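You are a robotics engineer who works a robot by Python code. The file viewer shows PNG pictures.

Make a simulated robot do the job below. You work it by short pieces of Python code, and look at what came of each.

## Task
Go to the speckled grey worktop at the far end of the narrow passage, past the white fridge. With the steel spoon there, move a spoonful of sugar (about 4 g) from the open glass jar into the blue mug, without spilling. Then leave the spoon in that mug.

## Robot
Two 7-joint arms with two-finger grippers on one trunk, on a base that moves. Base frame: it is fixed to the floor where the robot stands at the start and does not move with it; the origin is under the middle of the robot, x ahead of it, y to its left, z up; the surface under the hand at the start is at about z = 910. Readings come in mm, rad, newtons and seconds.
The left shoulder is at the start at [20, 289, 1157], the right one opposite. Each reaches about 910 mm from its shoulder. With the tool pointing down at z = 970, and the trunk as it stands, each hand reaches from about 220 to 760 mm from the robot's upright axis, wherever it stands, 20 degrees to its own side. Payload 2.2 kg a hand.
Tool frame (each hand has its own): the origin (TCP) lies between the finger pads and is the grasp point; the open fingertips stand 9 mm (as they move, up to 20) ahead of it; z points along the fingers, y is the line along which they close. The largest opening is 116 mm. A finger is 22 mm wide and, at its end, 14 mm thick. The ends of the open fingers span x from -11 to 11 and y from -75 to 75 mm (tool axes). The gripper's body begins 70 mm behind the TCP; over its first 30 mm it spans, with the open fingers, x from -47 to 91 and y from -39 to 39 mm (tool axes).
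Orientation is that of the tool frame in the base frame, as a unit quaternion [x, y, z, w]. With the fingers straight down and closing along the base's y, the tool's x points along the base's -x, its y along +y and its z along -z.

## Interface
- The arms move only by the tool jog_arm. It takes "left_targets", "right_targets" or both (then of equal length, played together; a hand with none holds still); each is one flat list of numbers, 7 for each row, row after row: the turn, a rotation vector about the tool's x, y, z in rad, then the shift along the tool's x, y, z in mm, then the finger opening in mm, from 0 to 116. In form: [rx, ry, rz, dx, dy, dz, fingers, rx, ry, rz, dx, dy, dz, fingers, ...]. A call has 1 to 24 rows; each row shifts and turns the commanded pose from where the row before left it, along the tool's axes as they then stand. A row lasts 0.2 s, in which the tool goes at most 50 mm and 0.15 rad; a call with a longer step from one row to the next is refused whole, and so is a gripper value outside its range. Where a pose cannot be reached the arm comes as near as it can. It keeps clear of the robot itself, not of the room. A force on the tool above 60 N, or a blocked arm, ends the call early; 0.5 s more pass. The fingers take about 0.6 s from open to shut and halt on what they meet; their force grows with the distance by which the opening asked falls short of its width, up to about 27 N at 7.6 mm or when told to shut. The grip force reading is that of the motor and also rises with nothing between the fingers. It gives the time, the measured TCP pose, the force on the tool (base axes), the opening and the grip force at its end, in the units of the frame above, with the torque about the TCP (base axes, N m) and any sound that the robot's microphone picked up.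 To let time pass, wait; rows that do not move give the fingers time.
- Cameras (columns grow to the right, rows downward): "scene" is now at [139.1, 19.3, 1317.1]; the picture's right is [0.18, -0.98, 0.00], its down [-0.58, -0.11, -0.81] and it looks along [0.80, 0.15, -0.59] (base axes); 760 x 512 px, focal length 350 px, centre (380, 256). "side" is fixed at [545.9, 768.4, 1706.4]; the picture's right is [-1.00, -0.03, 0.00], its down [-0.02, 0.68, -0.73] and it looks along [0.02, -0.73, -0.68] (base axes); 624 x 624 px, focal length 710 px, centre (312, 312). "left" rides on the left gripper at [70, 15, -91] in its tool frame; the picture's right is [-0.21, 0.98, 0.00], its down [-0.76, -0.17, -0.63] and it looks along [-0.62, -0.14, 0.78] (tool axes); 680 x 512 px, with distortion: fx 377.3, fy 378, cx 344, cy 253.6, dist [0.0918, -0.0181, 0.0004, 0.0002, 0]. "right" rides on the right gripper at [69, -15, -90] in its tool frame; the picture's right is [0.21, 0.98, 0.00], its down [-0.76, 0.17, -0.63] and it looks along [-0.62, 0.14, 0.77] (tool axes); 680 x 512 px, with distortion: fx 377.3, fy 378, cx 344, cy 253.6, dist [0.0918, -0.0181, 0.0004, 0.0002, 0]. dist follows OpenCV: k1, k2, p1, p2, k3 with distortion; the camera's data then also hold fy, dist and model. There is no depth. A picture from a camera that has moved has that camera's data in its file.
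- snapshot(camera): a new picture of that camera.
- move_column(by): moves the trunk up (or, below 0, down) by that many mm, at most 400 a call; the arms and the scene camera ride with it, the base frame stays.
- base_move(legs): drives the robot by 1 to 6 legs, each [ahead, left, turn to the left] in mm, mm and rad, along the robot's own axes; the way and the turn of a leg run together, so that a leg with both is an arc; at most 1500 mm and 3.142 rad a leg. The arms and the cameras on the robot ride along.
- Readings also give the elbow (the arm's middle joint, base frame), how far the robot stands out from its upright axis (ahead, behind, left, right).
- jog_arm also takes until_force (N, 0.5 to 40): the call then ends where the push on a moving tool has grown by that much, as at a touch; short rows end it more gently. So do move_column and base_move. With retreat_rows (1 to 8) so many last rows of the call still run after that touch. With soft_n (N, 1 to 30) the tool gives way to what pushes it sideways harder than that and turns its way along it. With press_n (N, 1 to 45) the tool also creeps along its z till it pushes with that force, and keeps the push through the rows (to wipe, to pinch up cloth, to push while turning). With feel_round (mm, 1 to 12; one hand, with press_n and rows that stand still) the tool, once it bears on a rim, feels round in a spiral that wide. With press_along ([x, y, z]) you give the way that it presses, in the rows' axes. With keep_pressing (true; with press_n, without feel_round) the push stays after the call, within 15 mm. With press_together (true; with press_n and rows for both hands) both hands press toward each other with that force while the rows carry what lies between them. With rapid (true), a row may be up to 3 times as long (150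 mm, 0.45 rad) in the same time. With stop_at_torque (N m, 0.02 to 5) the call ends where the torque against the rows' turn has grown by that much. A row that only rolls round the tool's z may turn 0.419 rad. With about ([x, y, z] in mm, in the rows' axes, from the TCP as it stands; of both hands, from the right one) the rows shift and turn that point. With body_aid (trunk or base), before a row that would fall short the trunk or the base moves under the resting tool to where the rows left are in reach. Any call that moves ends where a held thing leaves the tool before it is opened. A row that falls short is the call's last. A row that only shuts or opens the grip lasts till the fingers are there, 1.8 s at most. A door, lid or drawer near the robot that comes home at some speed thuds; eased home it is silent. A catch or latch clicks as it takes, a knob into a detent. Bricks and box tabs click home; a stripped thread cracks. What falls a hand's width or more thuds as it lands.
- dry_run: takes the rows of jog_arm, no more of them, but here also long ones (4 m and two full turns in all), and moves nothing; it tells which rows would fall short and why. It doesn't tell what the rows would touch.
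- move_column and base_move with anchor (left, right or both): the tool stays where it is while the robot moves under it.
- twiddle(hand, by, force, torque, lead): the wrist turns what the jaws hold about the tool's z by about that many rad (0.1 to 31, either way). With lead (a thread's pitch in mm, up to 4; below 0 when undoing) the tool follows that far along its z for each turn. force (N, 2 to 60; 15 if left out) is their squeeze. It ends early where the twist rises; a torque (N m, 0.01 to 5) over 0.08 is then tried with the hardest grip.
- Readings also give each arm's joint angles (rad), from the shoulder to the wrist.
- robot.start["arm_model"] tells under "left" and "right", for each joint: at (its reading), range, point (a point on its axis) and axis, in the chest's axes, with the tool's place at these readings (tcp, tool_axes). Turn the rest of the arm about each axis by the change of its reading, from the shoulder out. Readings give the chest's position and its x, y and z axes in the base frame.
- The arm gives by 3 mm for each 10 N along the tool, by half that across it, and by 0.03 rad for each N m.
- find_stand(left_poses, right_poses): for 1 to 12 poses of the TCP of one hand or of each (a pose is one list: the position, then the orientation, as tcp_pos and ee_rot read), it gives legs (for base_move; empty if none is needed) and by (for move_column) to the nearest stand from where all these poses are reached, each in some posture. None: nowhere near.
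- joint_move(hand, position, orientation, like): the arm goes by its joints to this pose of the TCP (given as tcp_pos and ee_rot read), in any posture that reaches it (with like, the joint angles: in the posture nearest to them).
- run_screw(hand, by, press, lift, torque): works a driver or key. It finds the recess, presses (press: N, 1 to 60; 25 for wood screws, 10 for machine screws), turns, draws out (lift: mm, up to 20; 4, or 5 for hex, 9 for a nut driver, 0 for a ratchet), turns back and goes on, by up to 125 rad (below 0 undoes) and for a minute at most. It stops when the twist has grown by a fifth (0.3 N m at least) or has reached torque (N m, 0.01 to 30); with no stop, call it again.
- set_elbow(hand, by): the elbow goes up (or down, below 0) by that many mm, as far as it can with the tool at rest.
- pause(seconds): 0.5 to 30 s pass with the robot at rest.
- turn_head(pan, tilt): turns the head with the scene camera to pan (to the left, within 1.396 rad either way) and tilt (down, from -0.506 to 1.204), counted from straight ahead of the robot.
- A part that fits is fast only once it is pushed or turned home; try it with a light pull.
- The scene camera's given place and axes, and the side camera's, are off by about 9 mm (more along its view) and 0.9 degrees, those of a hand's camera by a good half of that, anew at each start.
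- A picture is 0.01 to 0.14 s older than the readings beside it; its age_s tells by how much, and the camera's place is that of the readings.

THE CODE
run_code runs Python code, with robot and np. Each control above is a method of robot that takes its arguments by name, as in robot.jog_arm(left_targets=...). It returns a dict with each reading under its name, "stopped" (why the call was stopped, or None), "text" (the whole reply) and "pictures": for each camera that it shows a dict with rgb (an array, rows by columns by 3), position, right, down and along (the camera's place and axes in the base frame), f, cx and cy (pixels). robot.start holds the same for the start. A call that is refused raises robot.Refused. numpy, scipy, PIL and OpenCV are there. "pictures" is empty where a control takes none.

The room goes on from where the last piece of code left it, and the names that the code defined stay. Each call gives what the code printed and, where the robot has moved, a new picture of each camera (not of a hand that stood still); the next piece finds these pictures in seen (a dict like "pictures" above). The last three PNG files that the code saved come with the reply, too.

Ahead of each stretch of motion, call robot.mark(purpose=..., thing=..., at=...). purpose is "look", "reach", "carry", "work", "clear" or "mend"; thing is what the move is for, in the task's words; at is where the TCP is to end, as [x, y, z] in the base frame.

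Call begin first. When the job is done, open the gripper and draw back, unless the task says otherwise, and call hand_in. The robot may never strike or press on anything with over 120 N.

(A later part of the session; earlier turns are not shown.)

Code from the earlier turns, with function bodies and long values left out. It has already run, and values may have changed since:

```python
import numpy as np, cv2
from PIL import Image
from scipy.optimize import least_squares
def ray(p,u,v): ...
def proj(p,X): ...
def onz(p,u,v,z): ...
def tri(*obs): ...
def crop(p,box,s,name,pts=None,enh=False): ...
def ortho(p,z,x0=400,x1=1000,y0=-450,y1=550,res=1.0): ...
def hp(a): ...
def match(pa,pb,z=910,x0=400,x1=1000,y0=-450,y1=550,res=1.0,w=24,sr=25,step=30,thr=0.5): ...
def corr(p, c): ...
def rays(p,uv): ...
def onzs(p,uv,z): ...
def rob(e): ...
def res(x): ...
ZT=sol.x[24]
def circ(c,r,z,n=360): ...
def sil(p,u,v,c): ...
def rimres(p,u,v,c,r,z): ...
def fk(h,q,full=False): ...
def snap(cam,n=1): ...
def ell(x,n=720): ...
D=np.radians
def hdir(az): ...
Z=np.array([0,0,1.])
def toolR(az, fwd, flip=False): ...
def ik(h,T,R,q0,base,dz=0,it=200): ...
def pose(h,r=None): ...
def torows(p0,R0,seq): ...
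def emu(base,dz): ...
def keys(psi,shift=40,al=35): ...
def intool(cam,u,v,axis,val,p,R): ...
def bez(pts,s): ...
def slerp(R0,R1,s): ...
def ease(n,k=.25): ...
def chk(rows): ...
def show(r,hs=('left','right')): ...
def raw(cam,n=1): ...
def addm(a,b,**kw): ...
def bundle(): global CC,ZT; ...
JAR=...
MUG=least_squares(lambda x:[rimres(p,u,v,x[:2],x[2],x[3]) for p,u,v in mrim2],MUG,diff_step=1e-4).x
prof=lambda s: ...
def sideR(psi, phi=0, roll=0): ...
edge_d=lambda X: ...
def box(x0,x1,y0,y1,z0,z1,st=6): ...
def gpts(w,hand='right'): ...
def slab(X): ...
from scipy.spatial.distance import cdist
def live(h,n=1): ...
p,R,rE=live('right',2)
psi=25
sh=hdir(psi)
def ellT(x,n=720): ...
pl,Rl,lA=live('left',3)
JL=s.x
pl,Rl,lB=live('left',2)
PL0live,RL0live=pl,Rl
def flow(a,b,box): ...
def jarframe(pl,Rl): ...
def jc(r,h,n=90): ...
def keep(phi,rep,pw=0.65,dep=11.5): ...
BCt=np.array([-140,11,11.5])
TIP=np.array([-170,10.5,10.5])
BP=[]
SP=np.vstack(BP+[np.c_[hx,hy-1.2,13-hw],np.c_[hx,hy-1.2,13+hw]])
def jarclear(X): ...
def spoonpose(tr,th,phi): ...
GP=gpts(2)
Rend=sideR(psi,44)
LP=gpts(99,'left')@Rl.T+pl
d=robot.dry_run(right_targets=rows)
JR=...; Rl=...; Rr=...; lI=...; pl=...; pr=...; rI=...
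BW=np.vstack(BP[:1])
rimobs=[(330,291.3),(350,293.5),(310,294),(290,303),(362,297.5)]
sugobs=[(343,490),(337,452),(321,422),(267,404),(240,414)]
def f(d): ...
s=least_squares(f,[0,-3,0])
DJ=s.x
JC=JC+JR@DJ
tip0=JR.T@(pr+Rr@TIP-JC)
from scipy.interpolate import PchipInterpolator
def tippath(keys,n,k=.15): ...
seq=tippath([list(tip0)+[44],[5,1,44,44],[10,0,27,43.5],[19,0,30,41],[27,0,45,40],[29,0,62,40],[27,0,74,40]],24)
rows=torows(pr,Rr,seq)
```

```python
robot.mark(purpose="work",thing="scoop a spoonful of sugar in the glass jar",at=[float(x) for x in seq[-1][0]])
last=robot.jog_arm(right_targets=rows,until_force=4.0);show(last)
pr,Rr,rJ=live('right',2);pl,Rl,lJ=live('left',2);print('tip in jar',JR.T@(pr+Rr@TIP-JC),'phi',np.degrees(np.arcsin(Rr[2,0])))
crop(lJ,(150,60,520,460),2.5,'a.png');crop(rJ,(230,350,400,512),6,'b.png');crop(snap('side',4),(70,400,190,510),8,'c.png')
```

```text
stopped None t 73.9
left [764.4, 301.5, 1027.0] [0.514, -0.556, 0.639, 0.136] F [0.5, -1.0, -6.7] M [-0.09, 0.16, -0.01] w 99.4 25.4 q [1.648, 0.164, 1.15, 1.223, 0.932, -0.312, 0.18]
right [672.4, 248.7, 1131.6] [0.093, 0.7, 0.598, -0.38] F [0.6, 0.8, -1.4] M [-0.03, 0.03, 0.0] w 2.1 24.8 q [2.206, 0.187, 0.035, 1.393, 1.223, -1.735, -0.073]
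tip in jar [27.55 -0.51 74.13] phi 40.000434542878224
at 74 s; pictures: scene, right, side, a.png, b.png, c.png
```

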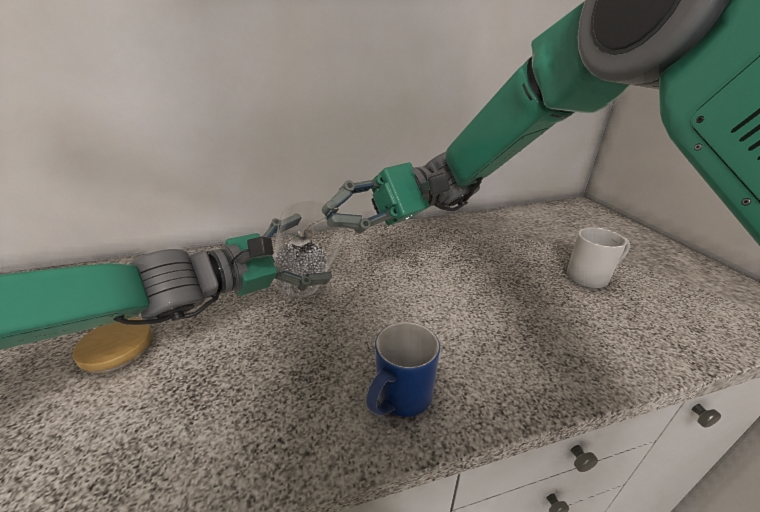

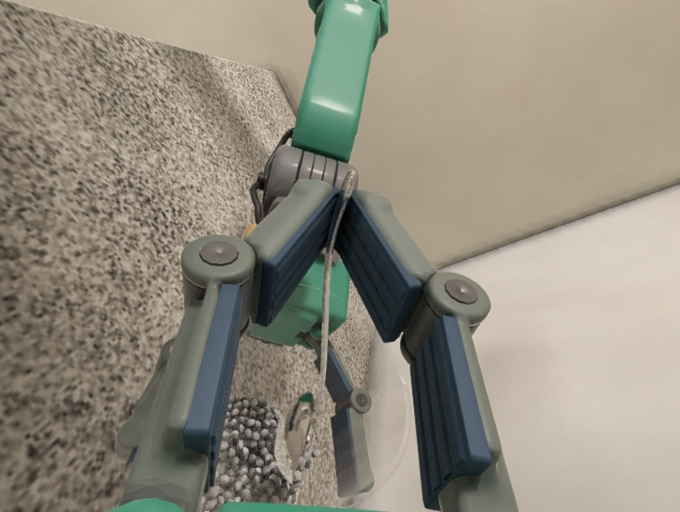

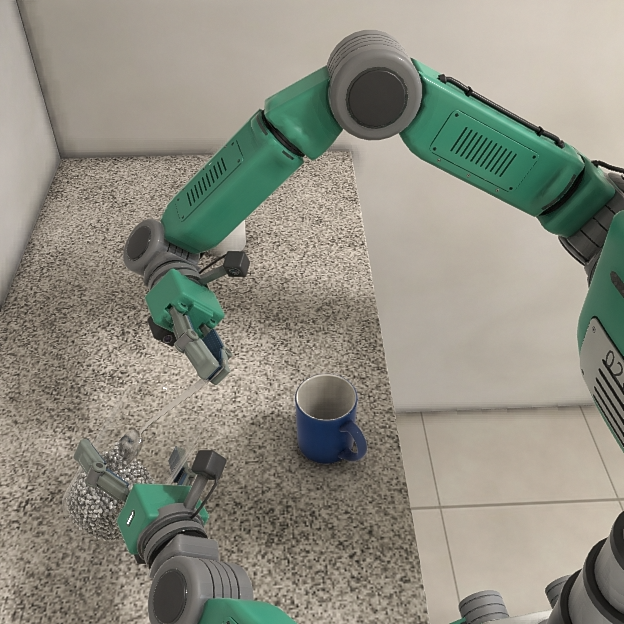

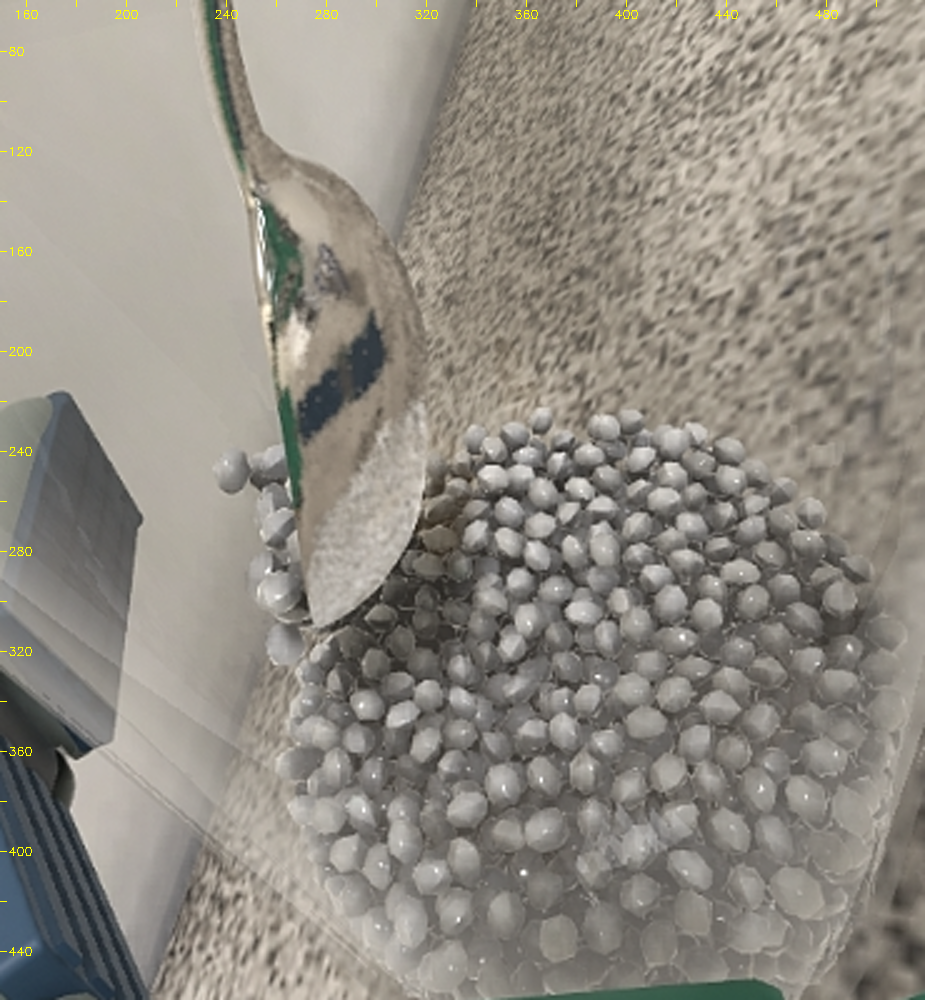

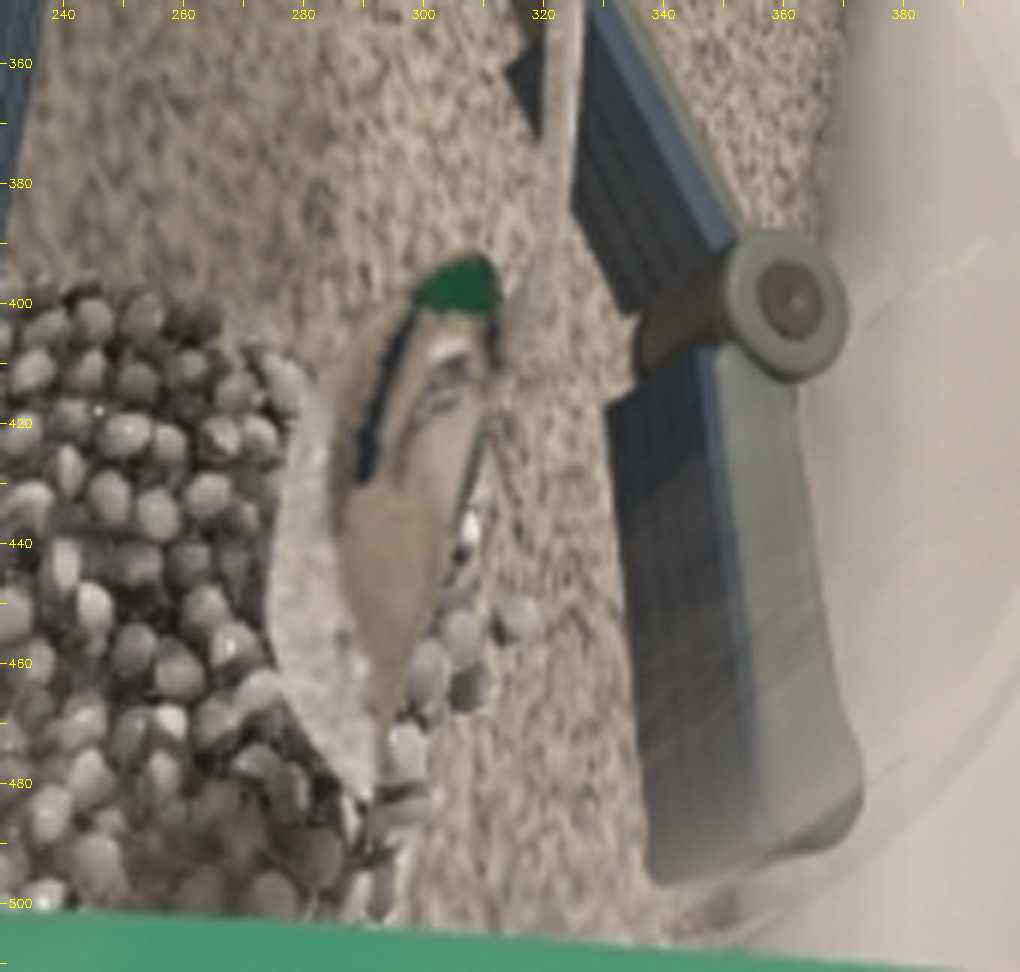

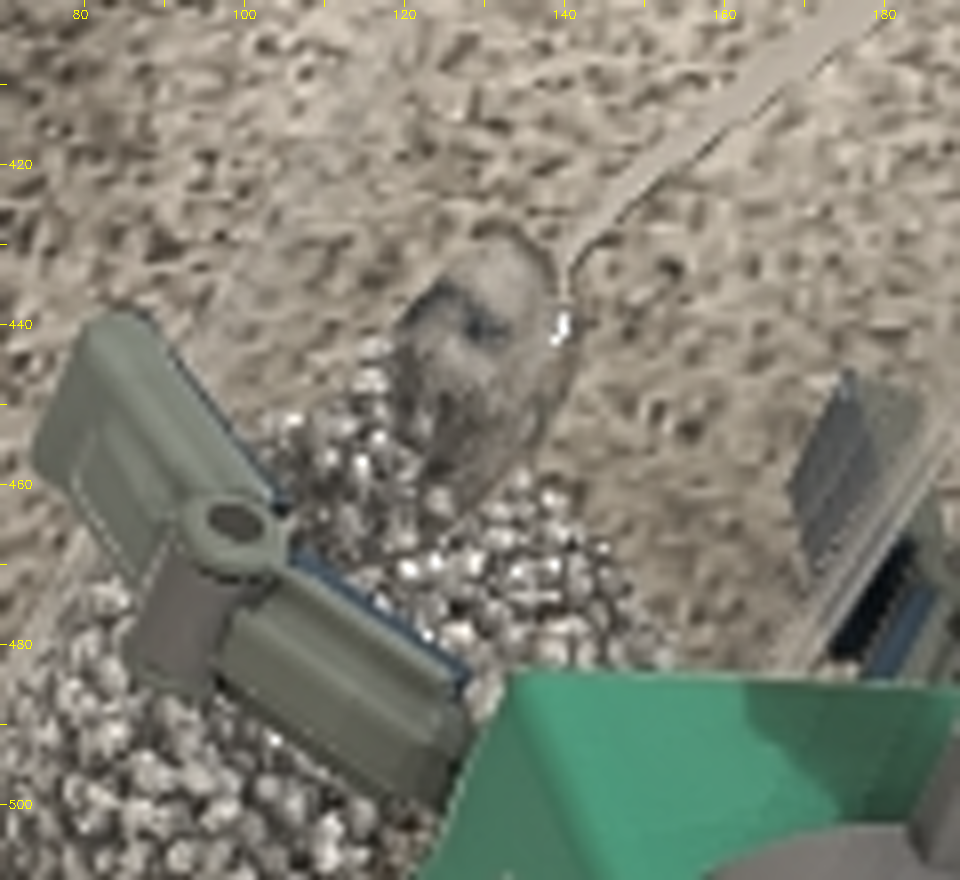

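```python
cam=JR.T@(lJ['position']-JC);print('left cam in jar',cam)
for th_ in(85,100,115,130,145,160,175):
    o=[]
    for phi in(32,26,20,14,8,2):
        best=max((min(jarclear(SP@RR.T+T),jarclear(GP[::4]@RR.T+T)),tr) for tr in range(0,40,2) for T,RR in[spoonpose(tr,th_,phi)])
        T,RR=spoonpose(best[1],th_,phi);v=RR.T@(lJ['position']-T)-BCt
        o.append((phi,best[1],round(best[0]),round(np.degrees(np.arcsin(v[1]/np.linalg.norm(v)))),int(proj(lJ,RR@BCt+T)[0,1])))
    print(th_,o)
```

```text
left cam in jar [-10.47  80.2  170.67]
85 [(32, 18, 23, 4, 178), (26, 26, 19, 6, 185), (20, 32, 13, 8, 192), (14, 38, 5, 11, 200), (8, 14, -1, 27, 189), (2, 16, -1, 31, 195)]
100 [(32, 12, 24, 4, 120), (26, 18, 23, 6, 128), (20, 26, 19, 7, 138), (14, 32, 13, 9, 148), (8, 38, 6, 11, 158), (2, 16, -1, 25, 148)]
115 [(32, 12, 24, 1, 47), (26, 14, 24, 4, 54), (20, 18, 24, 6, 64), (14, 24, 20, 7, 77), (8, 30, 14, 9, 91), (2, 36, 8, 11, 106)]
130 [(32, 12, 24, -3, -54), (26, 14, 24, -1, -45), (20, 18, 24, 0, -30), (14, 20, 24, 3, -17), (8, 22, 22, 5, -2), (2, 28, 17, 7, 18)]
145 [(32, 10, 25, -6, -215), (26, 12, 25, -5, -200), (20, 16, 25, -5, -177), (14, 18, 25, -3, -156), (8, 20, 24, -1, -133), (2, 22, 22, 1, -109)]
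160 [(32, 6, 29, -8, -467), (26, 8, 28, -8, -446), (20, 10, 28, -7, -420), (14, 12, 28, -7, -388), (8, 16, 27, -7, -346), (2, 18, 26, -6, -307)]
175 [(32, 4, 36, -10, -408), (26, 4, 35, -10, -473), (20, 6, 35, -11, -541), (14, 8, 34, -11, -581), (8, 12, 34, -13, -589), (2, 14, 32, -13, -571)]
at 74 s; pictures: none, as the robot has not moved
```

```python
tip0=JR.T@(pr+Rr@TIP-JC)
seq=tippath([list(tip0)+[40],[26,0,86,30],[23,0,105,20],[21,0,124,12]],16,.3)
print([(round(jarclear(SP@RR.T+T)),round(jarclear(GP@RR.T+T))) for T,RR,_ in seq])
seq+=[seq[-1]]
rows=torows(pr,Rr,seq);print(chk(rows))
robot.mark(purpose="carry",thing="spoonful of sugar, out of the glass jar",at=[float(x) for x in seq[-1][0]])
last=robot.jog_arm(right_targets=rows);show(last)
pr,Rr,rK=live('right',2);pl,Rl,lK=live('left',2);print('tip in jar',JR.T@(pr+Rr@TIP-JC),'phi',np.degrees(np.arcsin(Rr[2,0])))
sdK=snap('side',10);scK=snap('scene',8)
c=proj(sdK,Rr@BCt+pr)[0].astype(int);crop(sdK,(c[0]-36,c[1]-32,c[0]+36,c[1]+32),14,'b.png')
c=proj(scK,Rr@BCt+pr)[0].astype(int);crop(scK,(c[0]-30,c[1]-22,c[0]+30,c[1]+22),14,'c.png')
crop(lK,(180,0,480,260),3,'a.png')
```

```text
[(16, 54), (16, 54), (16, 54), (17, 54), (18, 55), (19, 57), (19, 60), (20, 63), (21, 66), (21, 69), (21, 72), (21, 75), (21, 78), (22, 80), (22, 81), (22, 81)]
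(17, np.float64(0.047), np.float64(7.7))
stopped None t 77.6
left [764.3, 301.4, 1027.1] [0.514, -0.556, 0.639, 0.136] F [0.2, -0.7, -7.0] M [-0.08, 0.16, 0.03] w 99.4 26.1 q [1.649, 0.164, 1.148, 1.223, 0.932, -0.312, 0.183]
right [612.1, 221.7, 1092.7] [-0.078, 0.703, 0.67, -0.226] F [-0.5, 0.5, -0.4] M [-0.04, 0.01, 0.01] w 2.1 25.0 q [2.26, 0.279, 0.042, 1.66, 1.107, -1.635, -0.744]
tip in jar [ 20.12   0.01 122.62] phi 12.384513595350658
at 78 s; pictures: scene, right, side, b.png, c.png, a.png
```

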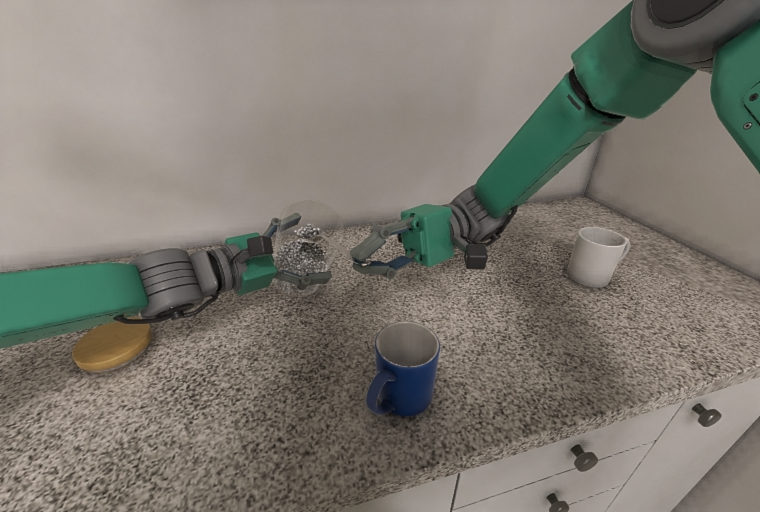

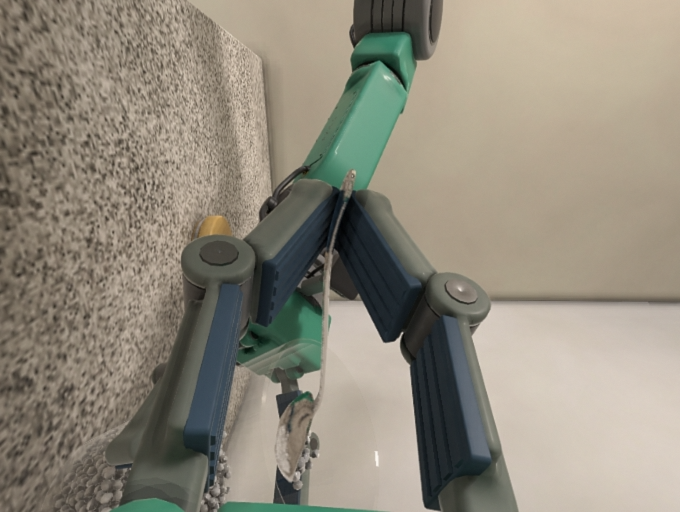

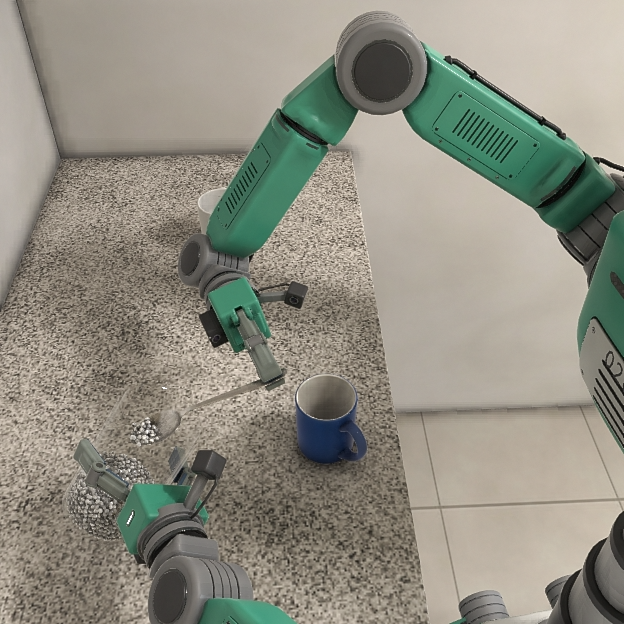

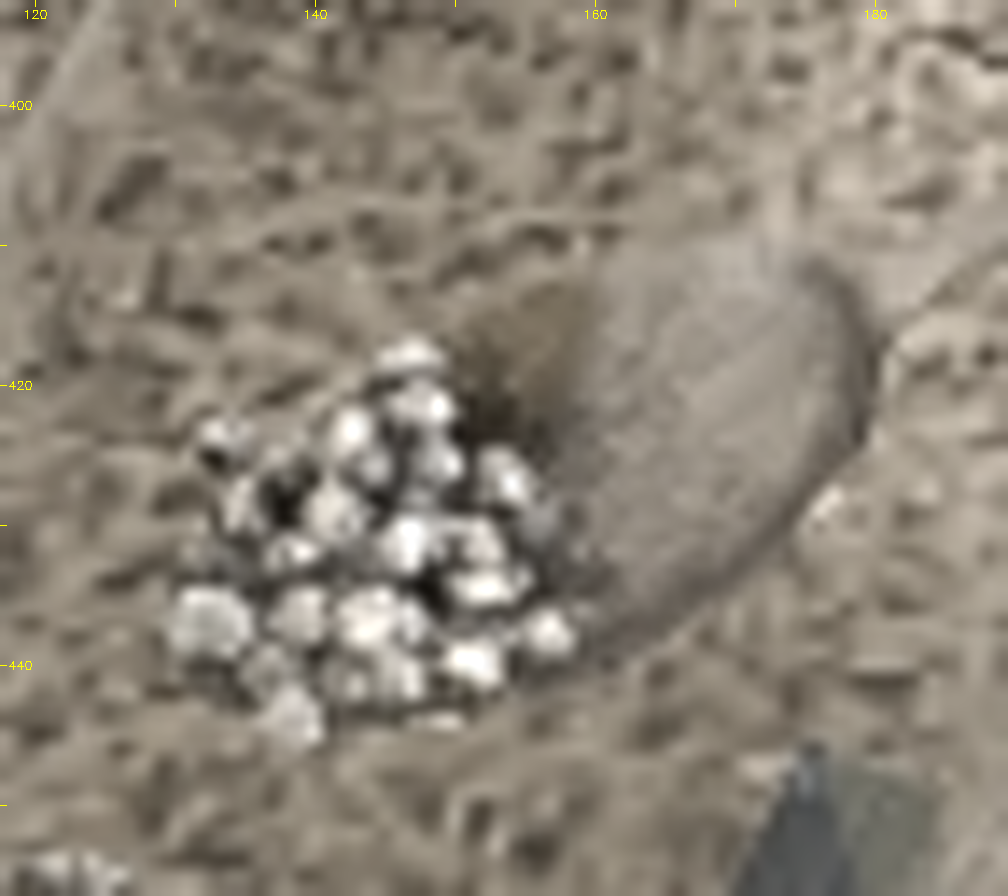

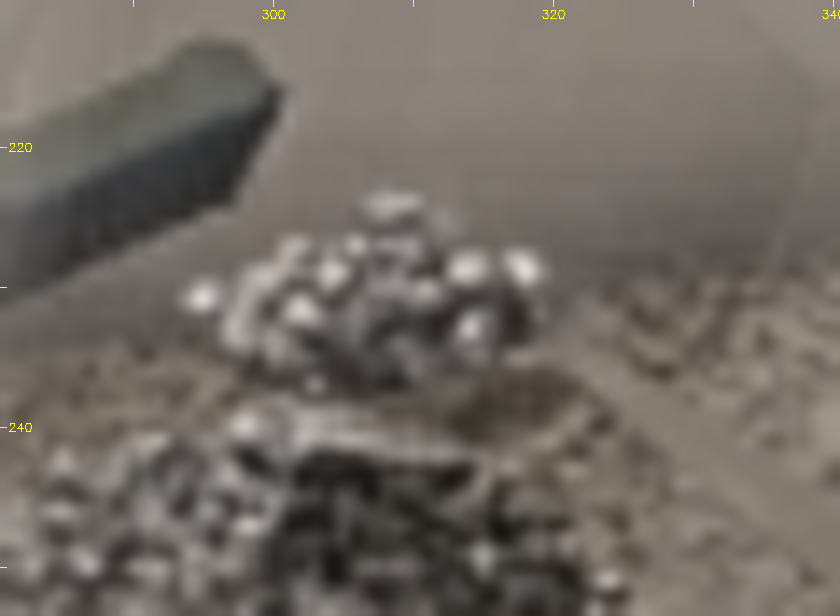

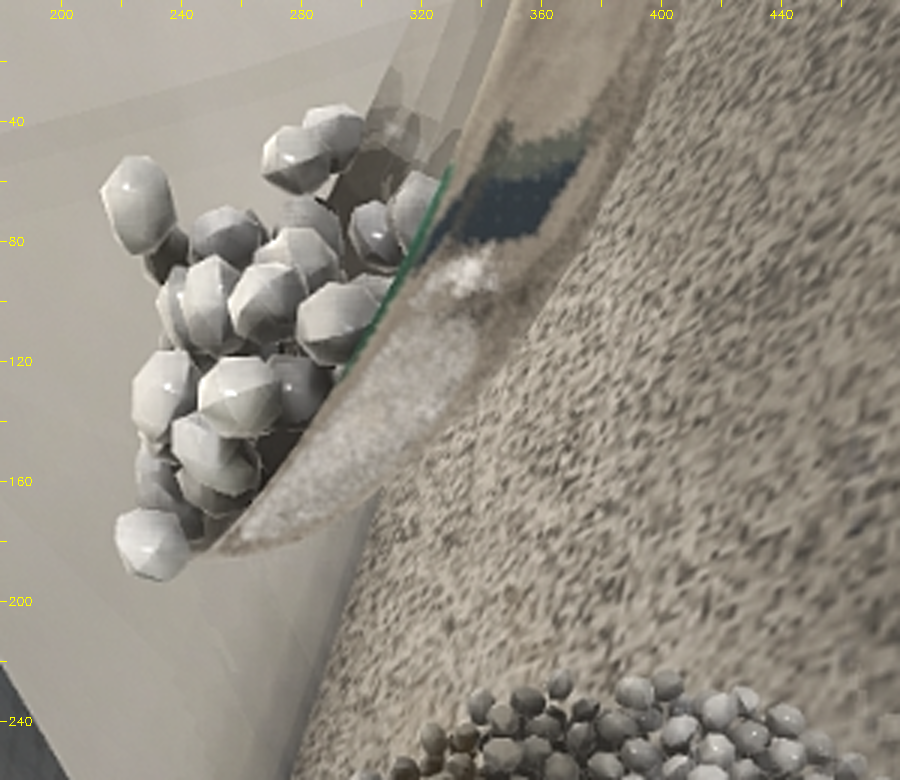

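```python
def wpath(keys,n,k=.25,wphi=1.5):
    K=np.array(keys,float);dd=np.r_[0,np.cumsum(np.linalg.norm(np.diff(K*[1,1,1,wphi],axis=0),axis=1))];f=PchipInterpolator(dd/dd[-1],K);out=[]
    for s in ease(n,k):
        x=f(s);RR=sideR(psi,x[3],2);out.append((x[:3]-RR@TIP,RR,0))
    return out
MC=np.r_[MUG[:2],MUG[3]]
def mugclear(X):
    q=X-MC;r=np.hypot(q[:,0],q[:,1]);dr=np.maximum(35.3-r,r-40);dz=np.maximum(q[:,2],0)
    return np.where(dz>0,np.hypot(np.maximum(dr,0),dz),dr).min()
t0=pr+Rr@TIP;print(t0)
k1=JC+JR@[19,0,148];k2=JC+JR@[2,0,182];k4=MC+26*sh+37*Z;k3=(k2+k4)/2;k3[2]=1092
print(k1,k2,k3,k4)
seqR=wpath([list(t0)+[12.4],list(k1)+[3],list(k2)+[-3],list(k3)+[-4],list(k4)+[-4]],24)
TLend=PL0live+8*Z
seqL=[(pl,Rl,70)]*12+[(pl+(TLend-pl)*np.array([s,s,s**4]),slerp(Rl,RL0live,s),70) for s in ease(12,.3)]
JC0,JR0=JC,JR
for (T,RR,_),(TL_,RL_,_) in zip(seqR,seqL):
    JC,JR=jarframe(TL_,RL_);JC=JC+JR@DJ;X=GP[::3]@RR.T+T
    print((T+RR@TIP).round(),'jar',round(jarclear(SP@RR.T+T)),'mug',round(min(mugclear(SP@RR.T+T),mugclear(X))),'slab',round(slab(X)),'jar over top',round(jc(49.3,0)[:,2].min()-DJ[2]*JR[2,2]-ZT,1))
JC,JR=JC0,JR0
rowsR=torows(pr,Rr,seqR);rowsL=torows(pl,Rl,seqL);print(chk(rowsR),chk(rowsL))
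print(robot.dry_run(left_targets=rowsL,right_targets=rowsR)['text'])
```

```text
[ 760.86  300.03 1065.29]
[ 746.93  293.33 1085.45] [ 716.72  279.07 1103.58] [ 643.09  238.39 1092.  ] [ 569.46  197.72 1044.2 ]
[ 760.  300. 1067.] jar 22 mug 57 slab 107 jar over top 13.5
[ 758.  299. 1071.] jar 23 mug 54 slab 105 jar over top 13.5
[ 755.  297. 1076.] jar 22 mug 51 slab 102 jar over top 13.5
[ 751.  295. 1082.] jar 21 mug 47 slab 100 jar over top 13.5
[ 744.  292. 1088.] jar 21 mug 44 slab 99 jar over top 13.5
[ 734.  288. 1096.] jar 24 mug 42 slab 99 jar over top 13.5
[ 724.  282. 1102.] jar 27 mug 42 slab 100 jar over top 13.5
[ 713.  277. 1104.] jar 28 mug 42 slab 99 jar over top 13.5
[ 702.  271. 1103.] jar 29 mug 41 slab 98 jar over top 13.5
[ 690.  265. 1102.] jar 32 mug 40 slab 96 jar over top 13.5
[ 679.  259. 1100.] jar 37 mug 36 slab 94 jar over top 13.5
[ 667.  252. 1098.] jar 43 mug 33 slab 91 jar over top 13.5
[ 656.  245. 1095.] jar 51 mug 32 slab 88 jar over top 13.4
[ 645.  239. 1092.] jar 61 mug 33 slab 86 jar over top 13.2
[ 634.  234. 1089.] jar 72 mug 35 slab 82 jar over top 13.1
[ 624.  228. 1085.] jar 86 mug 40 slab 78 jar over top 13.3
[ 614.  222. 1079.] jar 101 mug 47 slab 73 jar over top 13.7
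[ 604.  217. 1073.] jar 118 mug 52 slab 66 jar over top 14.2
[ 594.  211. 1066.] jar 136 mug 45 slab 59 jar over top 14.4
[ 586.  207. 1059.] jar 152 mug 40 slab 52 jar over top 14.2
[ 579.  203. 1053.] jar 166 mug 37 slab 46 jar over top 12.9
[ 574.  200. 1049.] jar 176 mug 35 slab 42 jar over top 10.9
[ 571.  199. 1046.] jar 182 mug 31 slab 39 jar over top 9.1
[ 569.  198. 1044.] jar 185 mug 28 slab 37 jar over top 8.0
(24, np.float64(0.048), np.float64(13.5)) (24, np.float64(0.067), np.float64(4.5))
every row is in reach
at 78 s; pictures: scene, side
```

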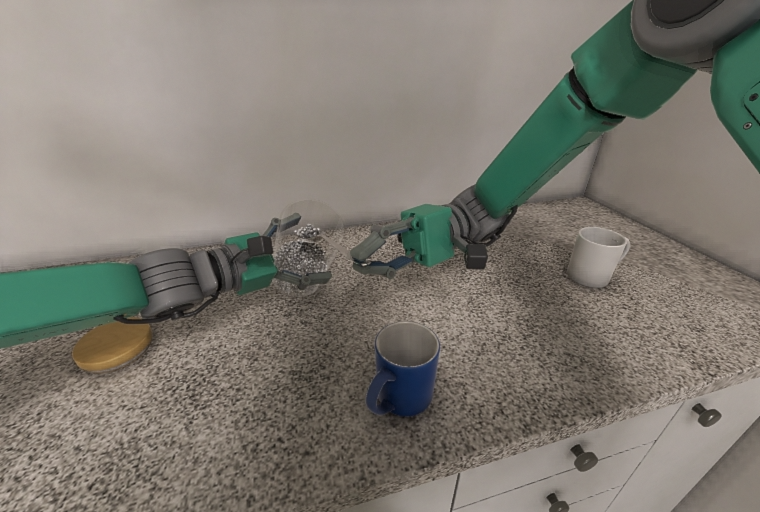

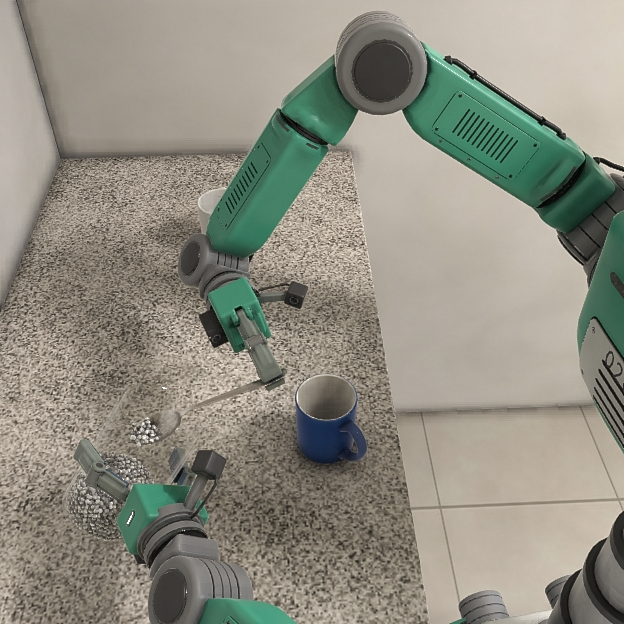

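```python
# bowl pose refined against the left picture
def fb(d):
    Bo=proj(lK,ellT(np.r_[BCt+d,-.05,0,0,29.7,19.5])@Rr.T+pr)
    Bs=proj(sdK,ellT(np.r_[BCt+d,-.05,0,0,29.7,19.5])@Rr.T+pr)
    return [np.min(np.linalg.norm(Bo-q,axis=1))*.3 for q in[(250,184),(275,155),(298,120),(328,58),(352,10)]]+[.3*(Bo[:,1].max()-186)]+list(d/4)
dL=least_squares(fb,[0,0,0.]).x;print(dL)
def fs(d):
    Bs=proj(sdK,ellT(np.r_[BCt+d,-.05,0,0,29.7,19.5])@Rr.T+pr)
    return [np.min(np.linalg.norm(Bs-q,axis=1)) for q in[(180,419),(175,429),(165,437),(155,441.5),(176,411),(160,411.5),(150,415)]]+list(d/3)
dS=least_squares(fs,[0,0,0.]).x;print(dS)
g=np.array(np.meshgrid(np.arange(-34,15,.8),np.arange(-13,16,.8),np.arange(-22,22,.8))).reshape(3,-1).T
e2=1-(g[:,0]/29)**2-(g[:,2]/18.7)**2
inside=np.where(e2>0,g[:,1]>-11.5*np.maximum(e2,0)**.7,g[:,1]>1)
from matplotlib.path import Path as _P
```

```text
[-0.51 -1.82  5.05]
[ 0.   -0.77  1.02]
Traceback (most recent call last):
  File "code66", line 15, in <module>
    from matplotlib.path import Path as _P
ModuleNotFoundError: No module named 'matplotlib'
at 78 s; pictures: none, as the robot has not moved
```

```python
def inpoly(c,d,poly):
    m=np.zeros((4*700,4*800),np.uint8);cv2.fillPoly(m,[(np.array(poly)*4).astype(np.int32)],1)
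    uv=np.clip((proj(c,(g+BCt+d)@Rr.T+pr)*4).astype(int),0,[3199,2799]);return m[uv[:,1],uv[:,0]]>0
mL=inpoly(lK,dL,[(218,180),(224,125),(228,90),(245,68),(268,45),(300,38),(330,58),(400,60),(380,130),(300,190),(232,193)])
mS=inpoly(sdK,dS,[(129,436),(131,428),(138,423),(145,416.5),(150,418),(157,426),(160,433),(159,440),(152,446),(140,448),(134,444)])
mC=inpoly(scK,dS,[(294,231),(300,226),(308,224),(320,227),(320,240),(314,250),(300,248),(296,236)])
for nm,m in[('left+side',mL&mS),('all',mL&mS&mC)]:
    Vv=(inside&m).sum()*.8**3/1000;print(nm,round(Vv,1),'mL hull ->',round(Vv*.85,1),'g at most;',round(Vv*.8*.85,1),'g likely')
```

```text
left+side 14.0 mL hull -> 11.9 g at most; 9.5 g likely
all 13.8 mL hull -> 11.7 g at most; 9.4 g likely
at 78 s; pictures: none, as the robot has not moved
```

```python
t=np.linspace(0,2*np.pi,120);rim2=np.c_[29.7*np.cos(t),19.5*np.sin(t)]
dist=cdist(g[:,[0,2]],rim2).min(1)
foot=(1-(g[:,0]/31.5)**2-(g[:,2]/21)**2>0)&(g[:,1]<4+dist*np.tan(D(45)))
m=inside&mL&mS&mC&foot;print(m.sum()*.512/1000)
for x0 in range(-34,14,4):
    k=m&(g[:,0]>=x0)&(g[:,0]<x0+4)
    if k.any(): print(x0,round(k.sum()*.512/1000,2),g[k,1].min().round(),g[k,1].max().round(),g[k,2].min().round(),g[k,2].max().round())
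Lg=[(226,68),(255,79),(278,53),(290,44),(283,74),(279,87),(305,77),(319,69),(251,101),(268,101),(292,107),(234,131),(259,132),(251,151),(230,181)]
for q in Lg: print(q,[ (intool(lK,*q,2,BCt[2]+dL[2]+z,pr,Rr)-BCt-dL).round() for z in(-10,0,10)])
Sg=[(133.5,423.5),(147,418),(148,421.5),(142.7,423.3),(144,426),(149,425.7),(153.7,426.7),(156,429.5),(135,428.5),(141.5,429),(138.5,432),(147,431.5),(152,431.5),(152.5,434.5),(132.5,437),(139,436.5),(144.3,437),(156.7,437.7),(151.5,440),(146,441),(142.5,441.5),(136.5,440.5),(138.5,443.5)]
print(np.array([(intool(sdK,*q,1,BCt[1]+dS[1]+2,pr,Rr)-BCt-dS)[[0,2]].round() for q in Sg]).T)
```

```text
12.774912
-30 0.37 -3.0 7.0 -11.0 12.0
-26 1.06 -6.0 9.0 -13.0 15.0
-22 1.53 -7.0 10.0 -14.0 17.0
-18 1.93 -9.0 10.0 -16.0 19.0
-14 2.22 -10.0 11.0 -17.0 20.0
-10 2.35 -11.0 11.0 -19.0 20.0
-6 2.08 -11.0 10.0 -17.0 20.0
-2 1.18 -11.0 9.0 -11.0 20.0
2 0.06 -0.0 8.0 5.0 17.0
(226, 68) [array([-15.,  12., -10.]), array([-10.,  12.,   0.]), array([-5., 12., 10.])]
(255, 79) [array([-14.,   7., -10.]), array([-9.,  7., -0.]), array([-5.,  8., 10.])]
(278, 53) [array([ -7.,   4., -10.]), array([-3.,  5., -0.]), array([ 1.,  6., 10.])]
(290, 44) [array([ -4.,   3., -10.]), array([-1.,  4., -0.]), array([ 3.,  5., 10.])]
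(283, 74) [array([-10.,   2., -10.]), array([-6.,  3., -0.]), array([-1.,  4., 10.])]
(279, 87) [array([-13.,   1., -10.]), array([-8.,  3., -0.]), array([-4.,  4., 10.])]
(305, 77) [array([ -8.,  -3., -10.]), array([-4., -1., -0.]), array([-0.,  1., 10.])]
(319, 69) [array([ -5.,  -4., -10.]), array([-2., -2., -0.]), array([ 2., -0., 10.])]
(251, 101) [array([-19.,   6., -10.]), array([-14.,   6.,  -0.]), array([-8.,  7., 10.])]
(268, 101) [array([-17.,   2., -10.]), array([-12.,   4.,  -0.]), array([-7.,  5., 10.])]
(292, 107) [array([-16.,  -3., -10.]), array([-11.,  -1.,  -0.]), array([-6.,  1., 10.])]
(234, 131) [array([-28.,   7., -10.]), array([-22.,   7.,  -0.]), array([-15.,   8.,  10.])]
(259, 132) [array([-26.,   1., -10.]), array([-19.,   3.,  -0.]), array([-13.,   4.,  10.])]
(251, 151) [array([-32.,   1., -10.]), array([-25.,   2.,  -0.]), array([-18.,   4.,  10.])]
(230, 181) [array([-43.,   3., -10.]), array([-35.,   4.,  -0.]), array([-27.,   5.,  10.])]
[[-21.  -5.  -5. -11. -11.  -6.  -1.   0. -21. -15. -19. -10.  -5.  -5. -26. -20. -14.  -2.  -8. -14. -18. -23. -22.]
 [-17. -15. -10. -11.  -7.  -4.   0.   5.  -9.  -4.  -2.   2.   5.  10.   0.   4.   8.  16.  16.  14.  12.   7.  12.]]
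at 78 s; pictures: none, as the robot has not moved
```

```python
a0=np.arctan2(*(lA['position'][:2]-JL[:2])[::-1]);rr=42.8;res_=0.1
u=np.arange(-45,45,res_);h=np.arange(56,0,-res_);U,H=np.meshgrid(u,h)
X=np.c_[JL[0]+rr*np.cos(a0+U.ravel()/rr),JL[1]+rr*np.sin(a0+U.ravel()/rr),ZT+H.ravel()]
uv=proj(lA,X).astype(np.float32);W=cv2.remap(lA['rgb'],uv[:,0].reshape(U.shape),uv[:,1].reshape(U.shape),cv2.INTER_CUBIC)
W=np.clip((W.astype(float)-70)*2.2,0,255).astype(np.uint8)
for x in range(0,900,100): cv2.line(W,(x,0),(x,12),(255,255,0),1)
for y in range(60,560,100): cv2.line(W,(0,y),(12,y),(255,255,0),1)
Image.fromarray(W).save('a.png')
# top surface, rectified
u=np.arange(-48,48,res_);U,Vv=np.meshgrid(u,u);cj=(JAR[:2]+JL[:2])/2
X=np.c_[JL[0]+U.ravel(),JL[1]-Vv.ravel(),np.full(U.size,ZT+48)]
uv=proj(lB,X).astype(np.float32);W2=cv2.remap(lB['rgb'],uv[:,0].reshape(U.shape),uv[:,1].reshape(U.shape),cv2.INTER_CUBIC)
W2=np.clip((W2.astype(float)-50)*1.8,0,255).astype(np.uint8)
for x in range(80,960,100): cv2.line(W2,(x,0),(x,12),(255,255,0),1)
Image.fromarray(W2).save('b.png')
g_=cv2.cvtColor(W2,cv2.COLOR_RGB2GRAY).astype(np.float32)[180:780,180:780];g_=g_-cv2.GaussianBlur(g_,(0,0),40)
F=np.fft.fft2(g_*np.outer(np.hanning(600),np.hanning(600)),(1200,1200));ac=np.fft.fftshift(np.fft.ifft2(abs(F)**2).real);ac/=ac.max()
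yy,xx=np.indices(ac.shape);r_=np.hypot(yy-600,xx-600)
print([(k/10,round(ac[(r_>=k-1)&(r_<k+1)].mean(),3)) for k in range(20,130,4)])
crop(rE,(385,140,445,215),12,'c.png')
```

```text
[(2.0, np.float64(0.135)), (2.4, np.float64(-0.005)), (2.8, np.float64(-0.113)), (3.2, np.float64(-0.18)), (3.6, np.float64(-0.206)), (4.0, np.float64(-0.199)), (4.4, np.float64(-0.16)), (4.8, np.float64(-0.1)), (5.2, np.float64(-0.034)), (5.6, np.float64(0.031)), (6.0, np.float64(0.076)), (6.4, np.float64(0.1)), (6.8, np.float64(0.103)), (7.2, np.float64(0.087)), (7.6, np.float64(0.057)), (8.0, np.float64(0.021)), (8.4, np.float64(-0.013)), (8.8, np.float64(-0.038)), (9.2, np.float64(-0.054)), (9.6, np.float64(-0.059)), (10.0, np.float64(-0.055)), (10.4, np.float64(-0.042)), (10.8, np.float64(-0.023)), (11.2, np.float64(-0.002)), (11.6, np.float64(0.018)), (12.0, np.float64(0.033)), (12.4, np.float64(0.039)), (12.8, np.float64(0.037))]
at 78 s; pictures: a.png, b.png, c.png
```

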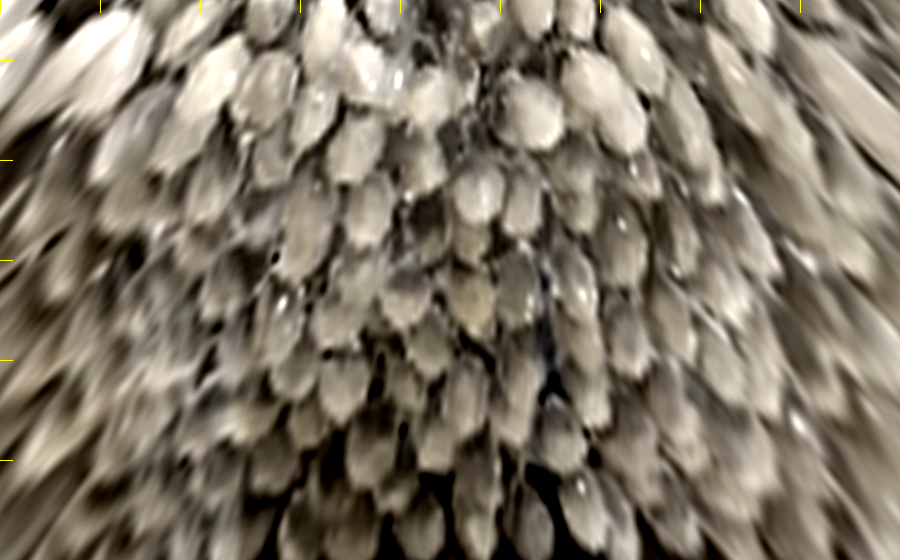

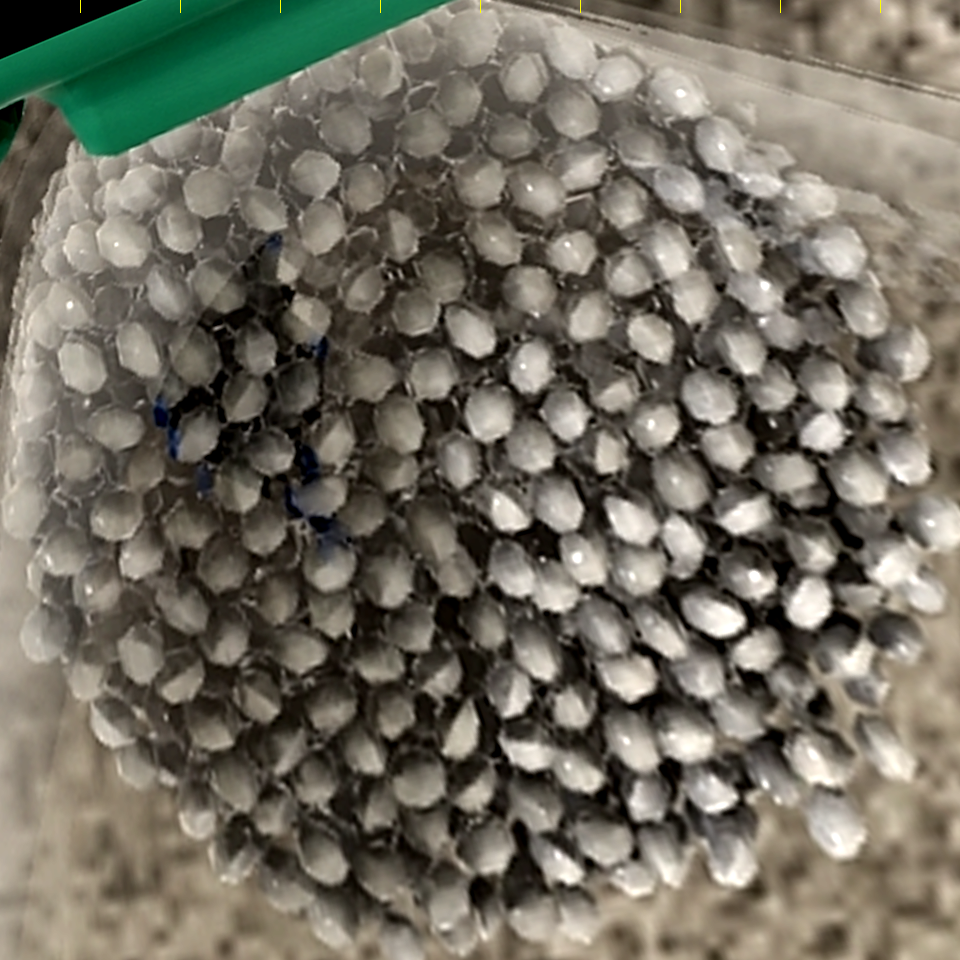

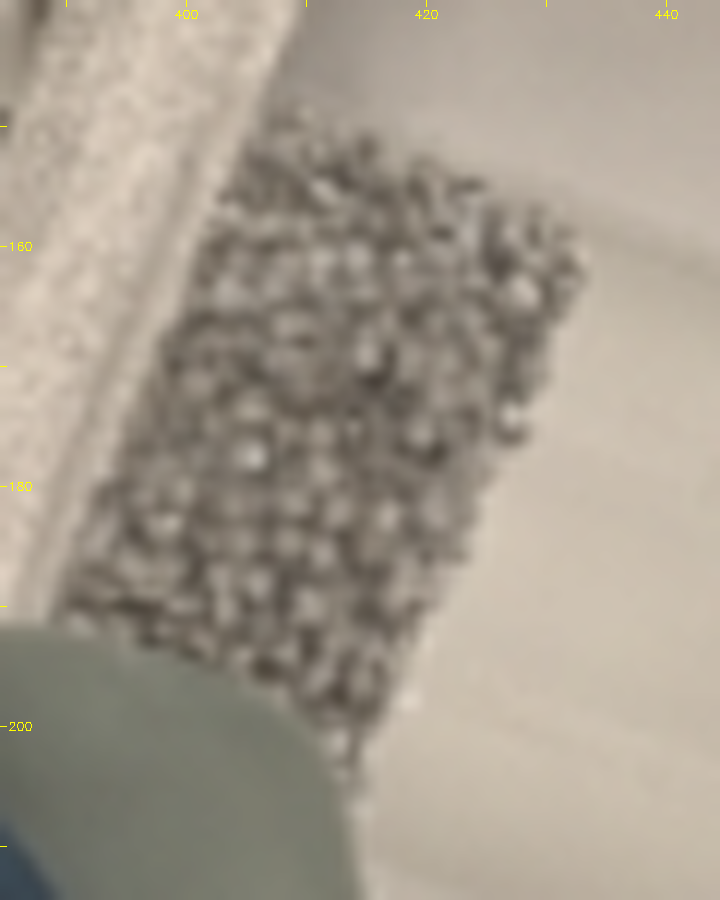

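```python
pr,Rr,_=live('right');tip0=JR.T@(pr+Rr@TIP-JC)
seq=tippath([list(tip0)+[12.4],[18,0,108,28],[15,0,96,40],[14,0,93,44]],16,.35)
print([(round(jarclear(SP@RR.T+T)),round(jarclear(GP[::3]@RR.T+T))) for T,RR,_ in seq])
seq+=[seq[-1]]*2
rows=torows(pr,Rr,seq);print(chk(rows))
robot.mark(purpose="work",thing="level the spoonful of sugar to about 4 g, inside the glass jar",at=[float(x) for x in seq[-1][0]])
last=robot.jog_arm(right_targets=rows);show(last,['right'])
def lookload():
    global pr,Rr,rK2,lK2,sdK2
    pr,Rr,rK2=live('right',2);_,_,lK2=live('left',2);print('tip in jar',JR.T@(pr+Rr@TIP-JC),'phi',np.degrees(np.arcsin(Rr[2,0])))
    sdK2=snap('side',10);B=Rr@(BCt+[-8,0,0])+pr
    c=proj(sdK2,B)[0].astype(int);crop(sdK2,(c[0]-32,c[1]-32,c[0]+32,c[1]+32),14,'b.png')
    c=proj(lK2,B)[0].astype(int);y0=max(0,c[1]-130);crop(lK2,(max(0,c[0]-120),y0,c[0]+120,y0+260),3,'a.png')
    crop(rK2,(255,380,345,500),7,'c.png')
lookload()
```

```text
[(21, 81), (22, 81), (23, 81), (24, 80), (24, 80), (24, 79), (24, 79), (23, 78), (23, 78), (23, 77), (23, 76), (23, 74), (23, 74), (23, 73), (23, 73), (23, 72)]
(18, np.float64(0.048), np.float64(6.6))
stopped None t 81.3
right [659.4, 243.5, 1150.0] [0.116, 0.697, 0.585, -0.398] F [0.4, 0.8, -0.1] M [-0.02, 0.04, -0.01] w 2.1 25.0 q [2.276, 0.201, 0.028, 1.47, 1.213, -1.723, -0.016]
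tip in jar [14.5  -1.39 93.99] phi 43.72210778530564
at 81 s; pictures: scene, right, side, b.png, a.png, c.png
```

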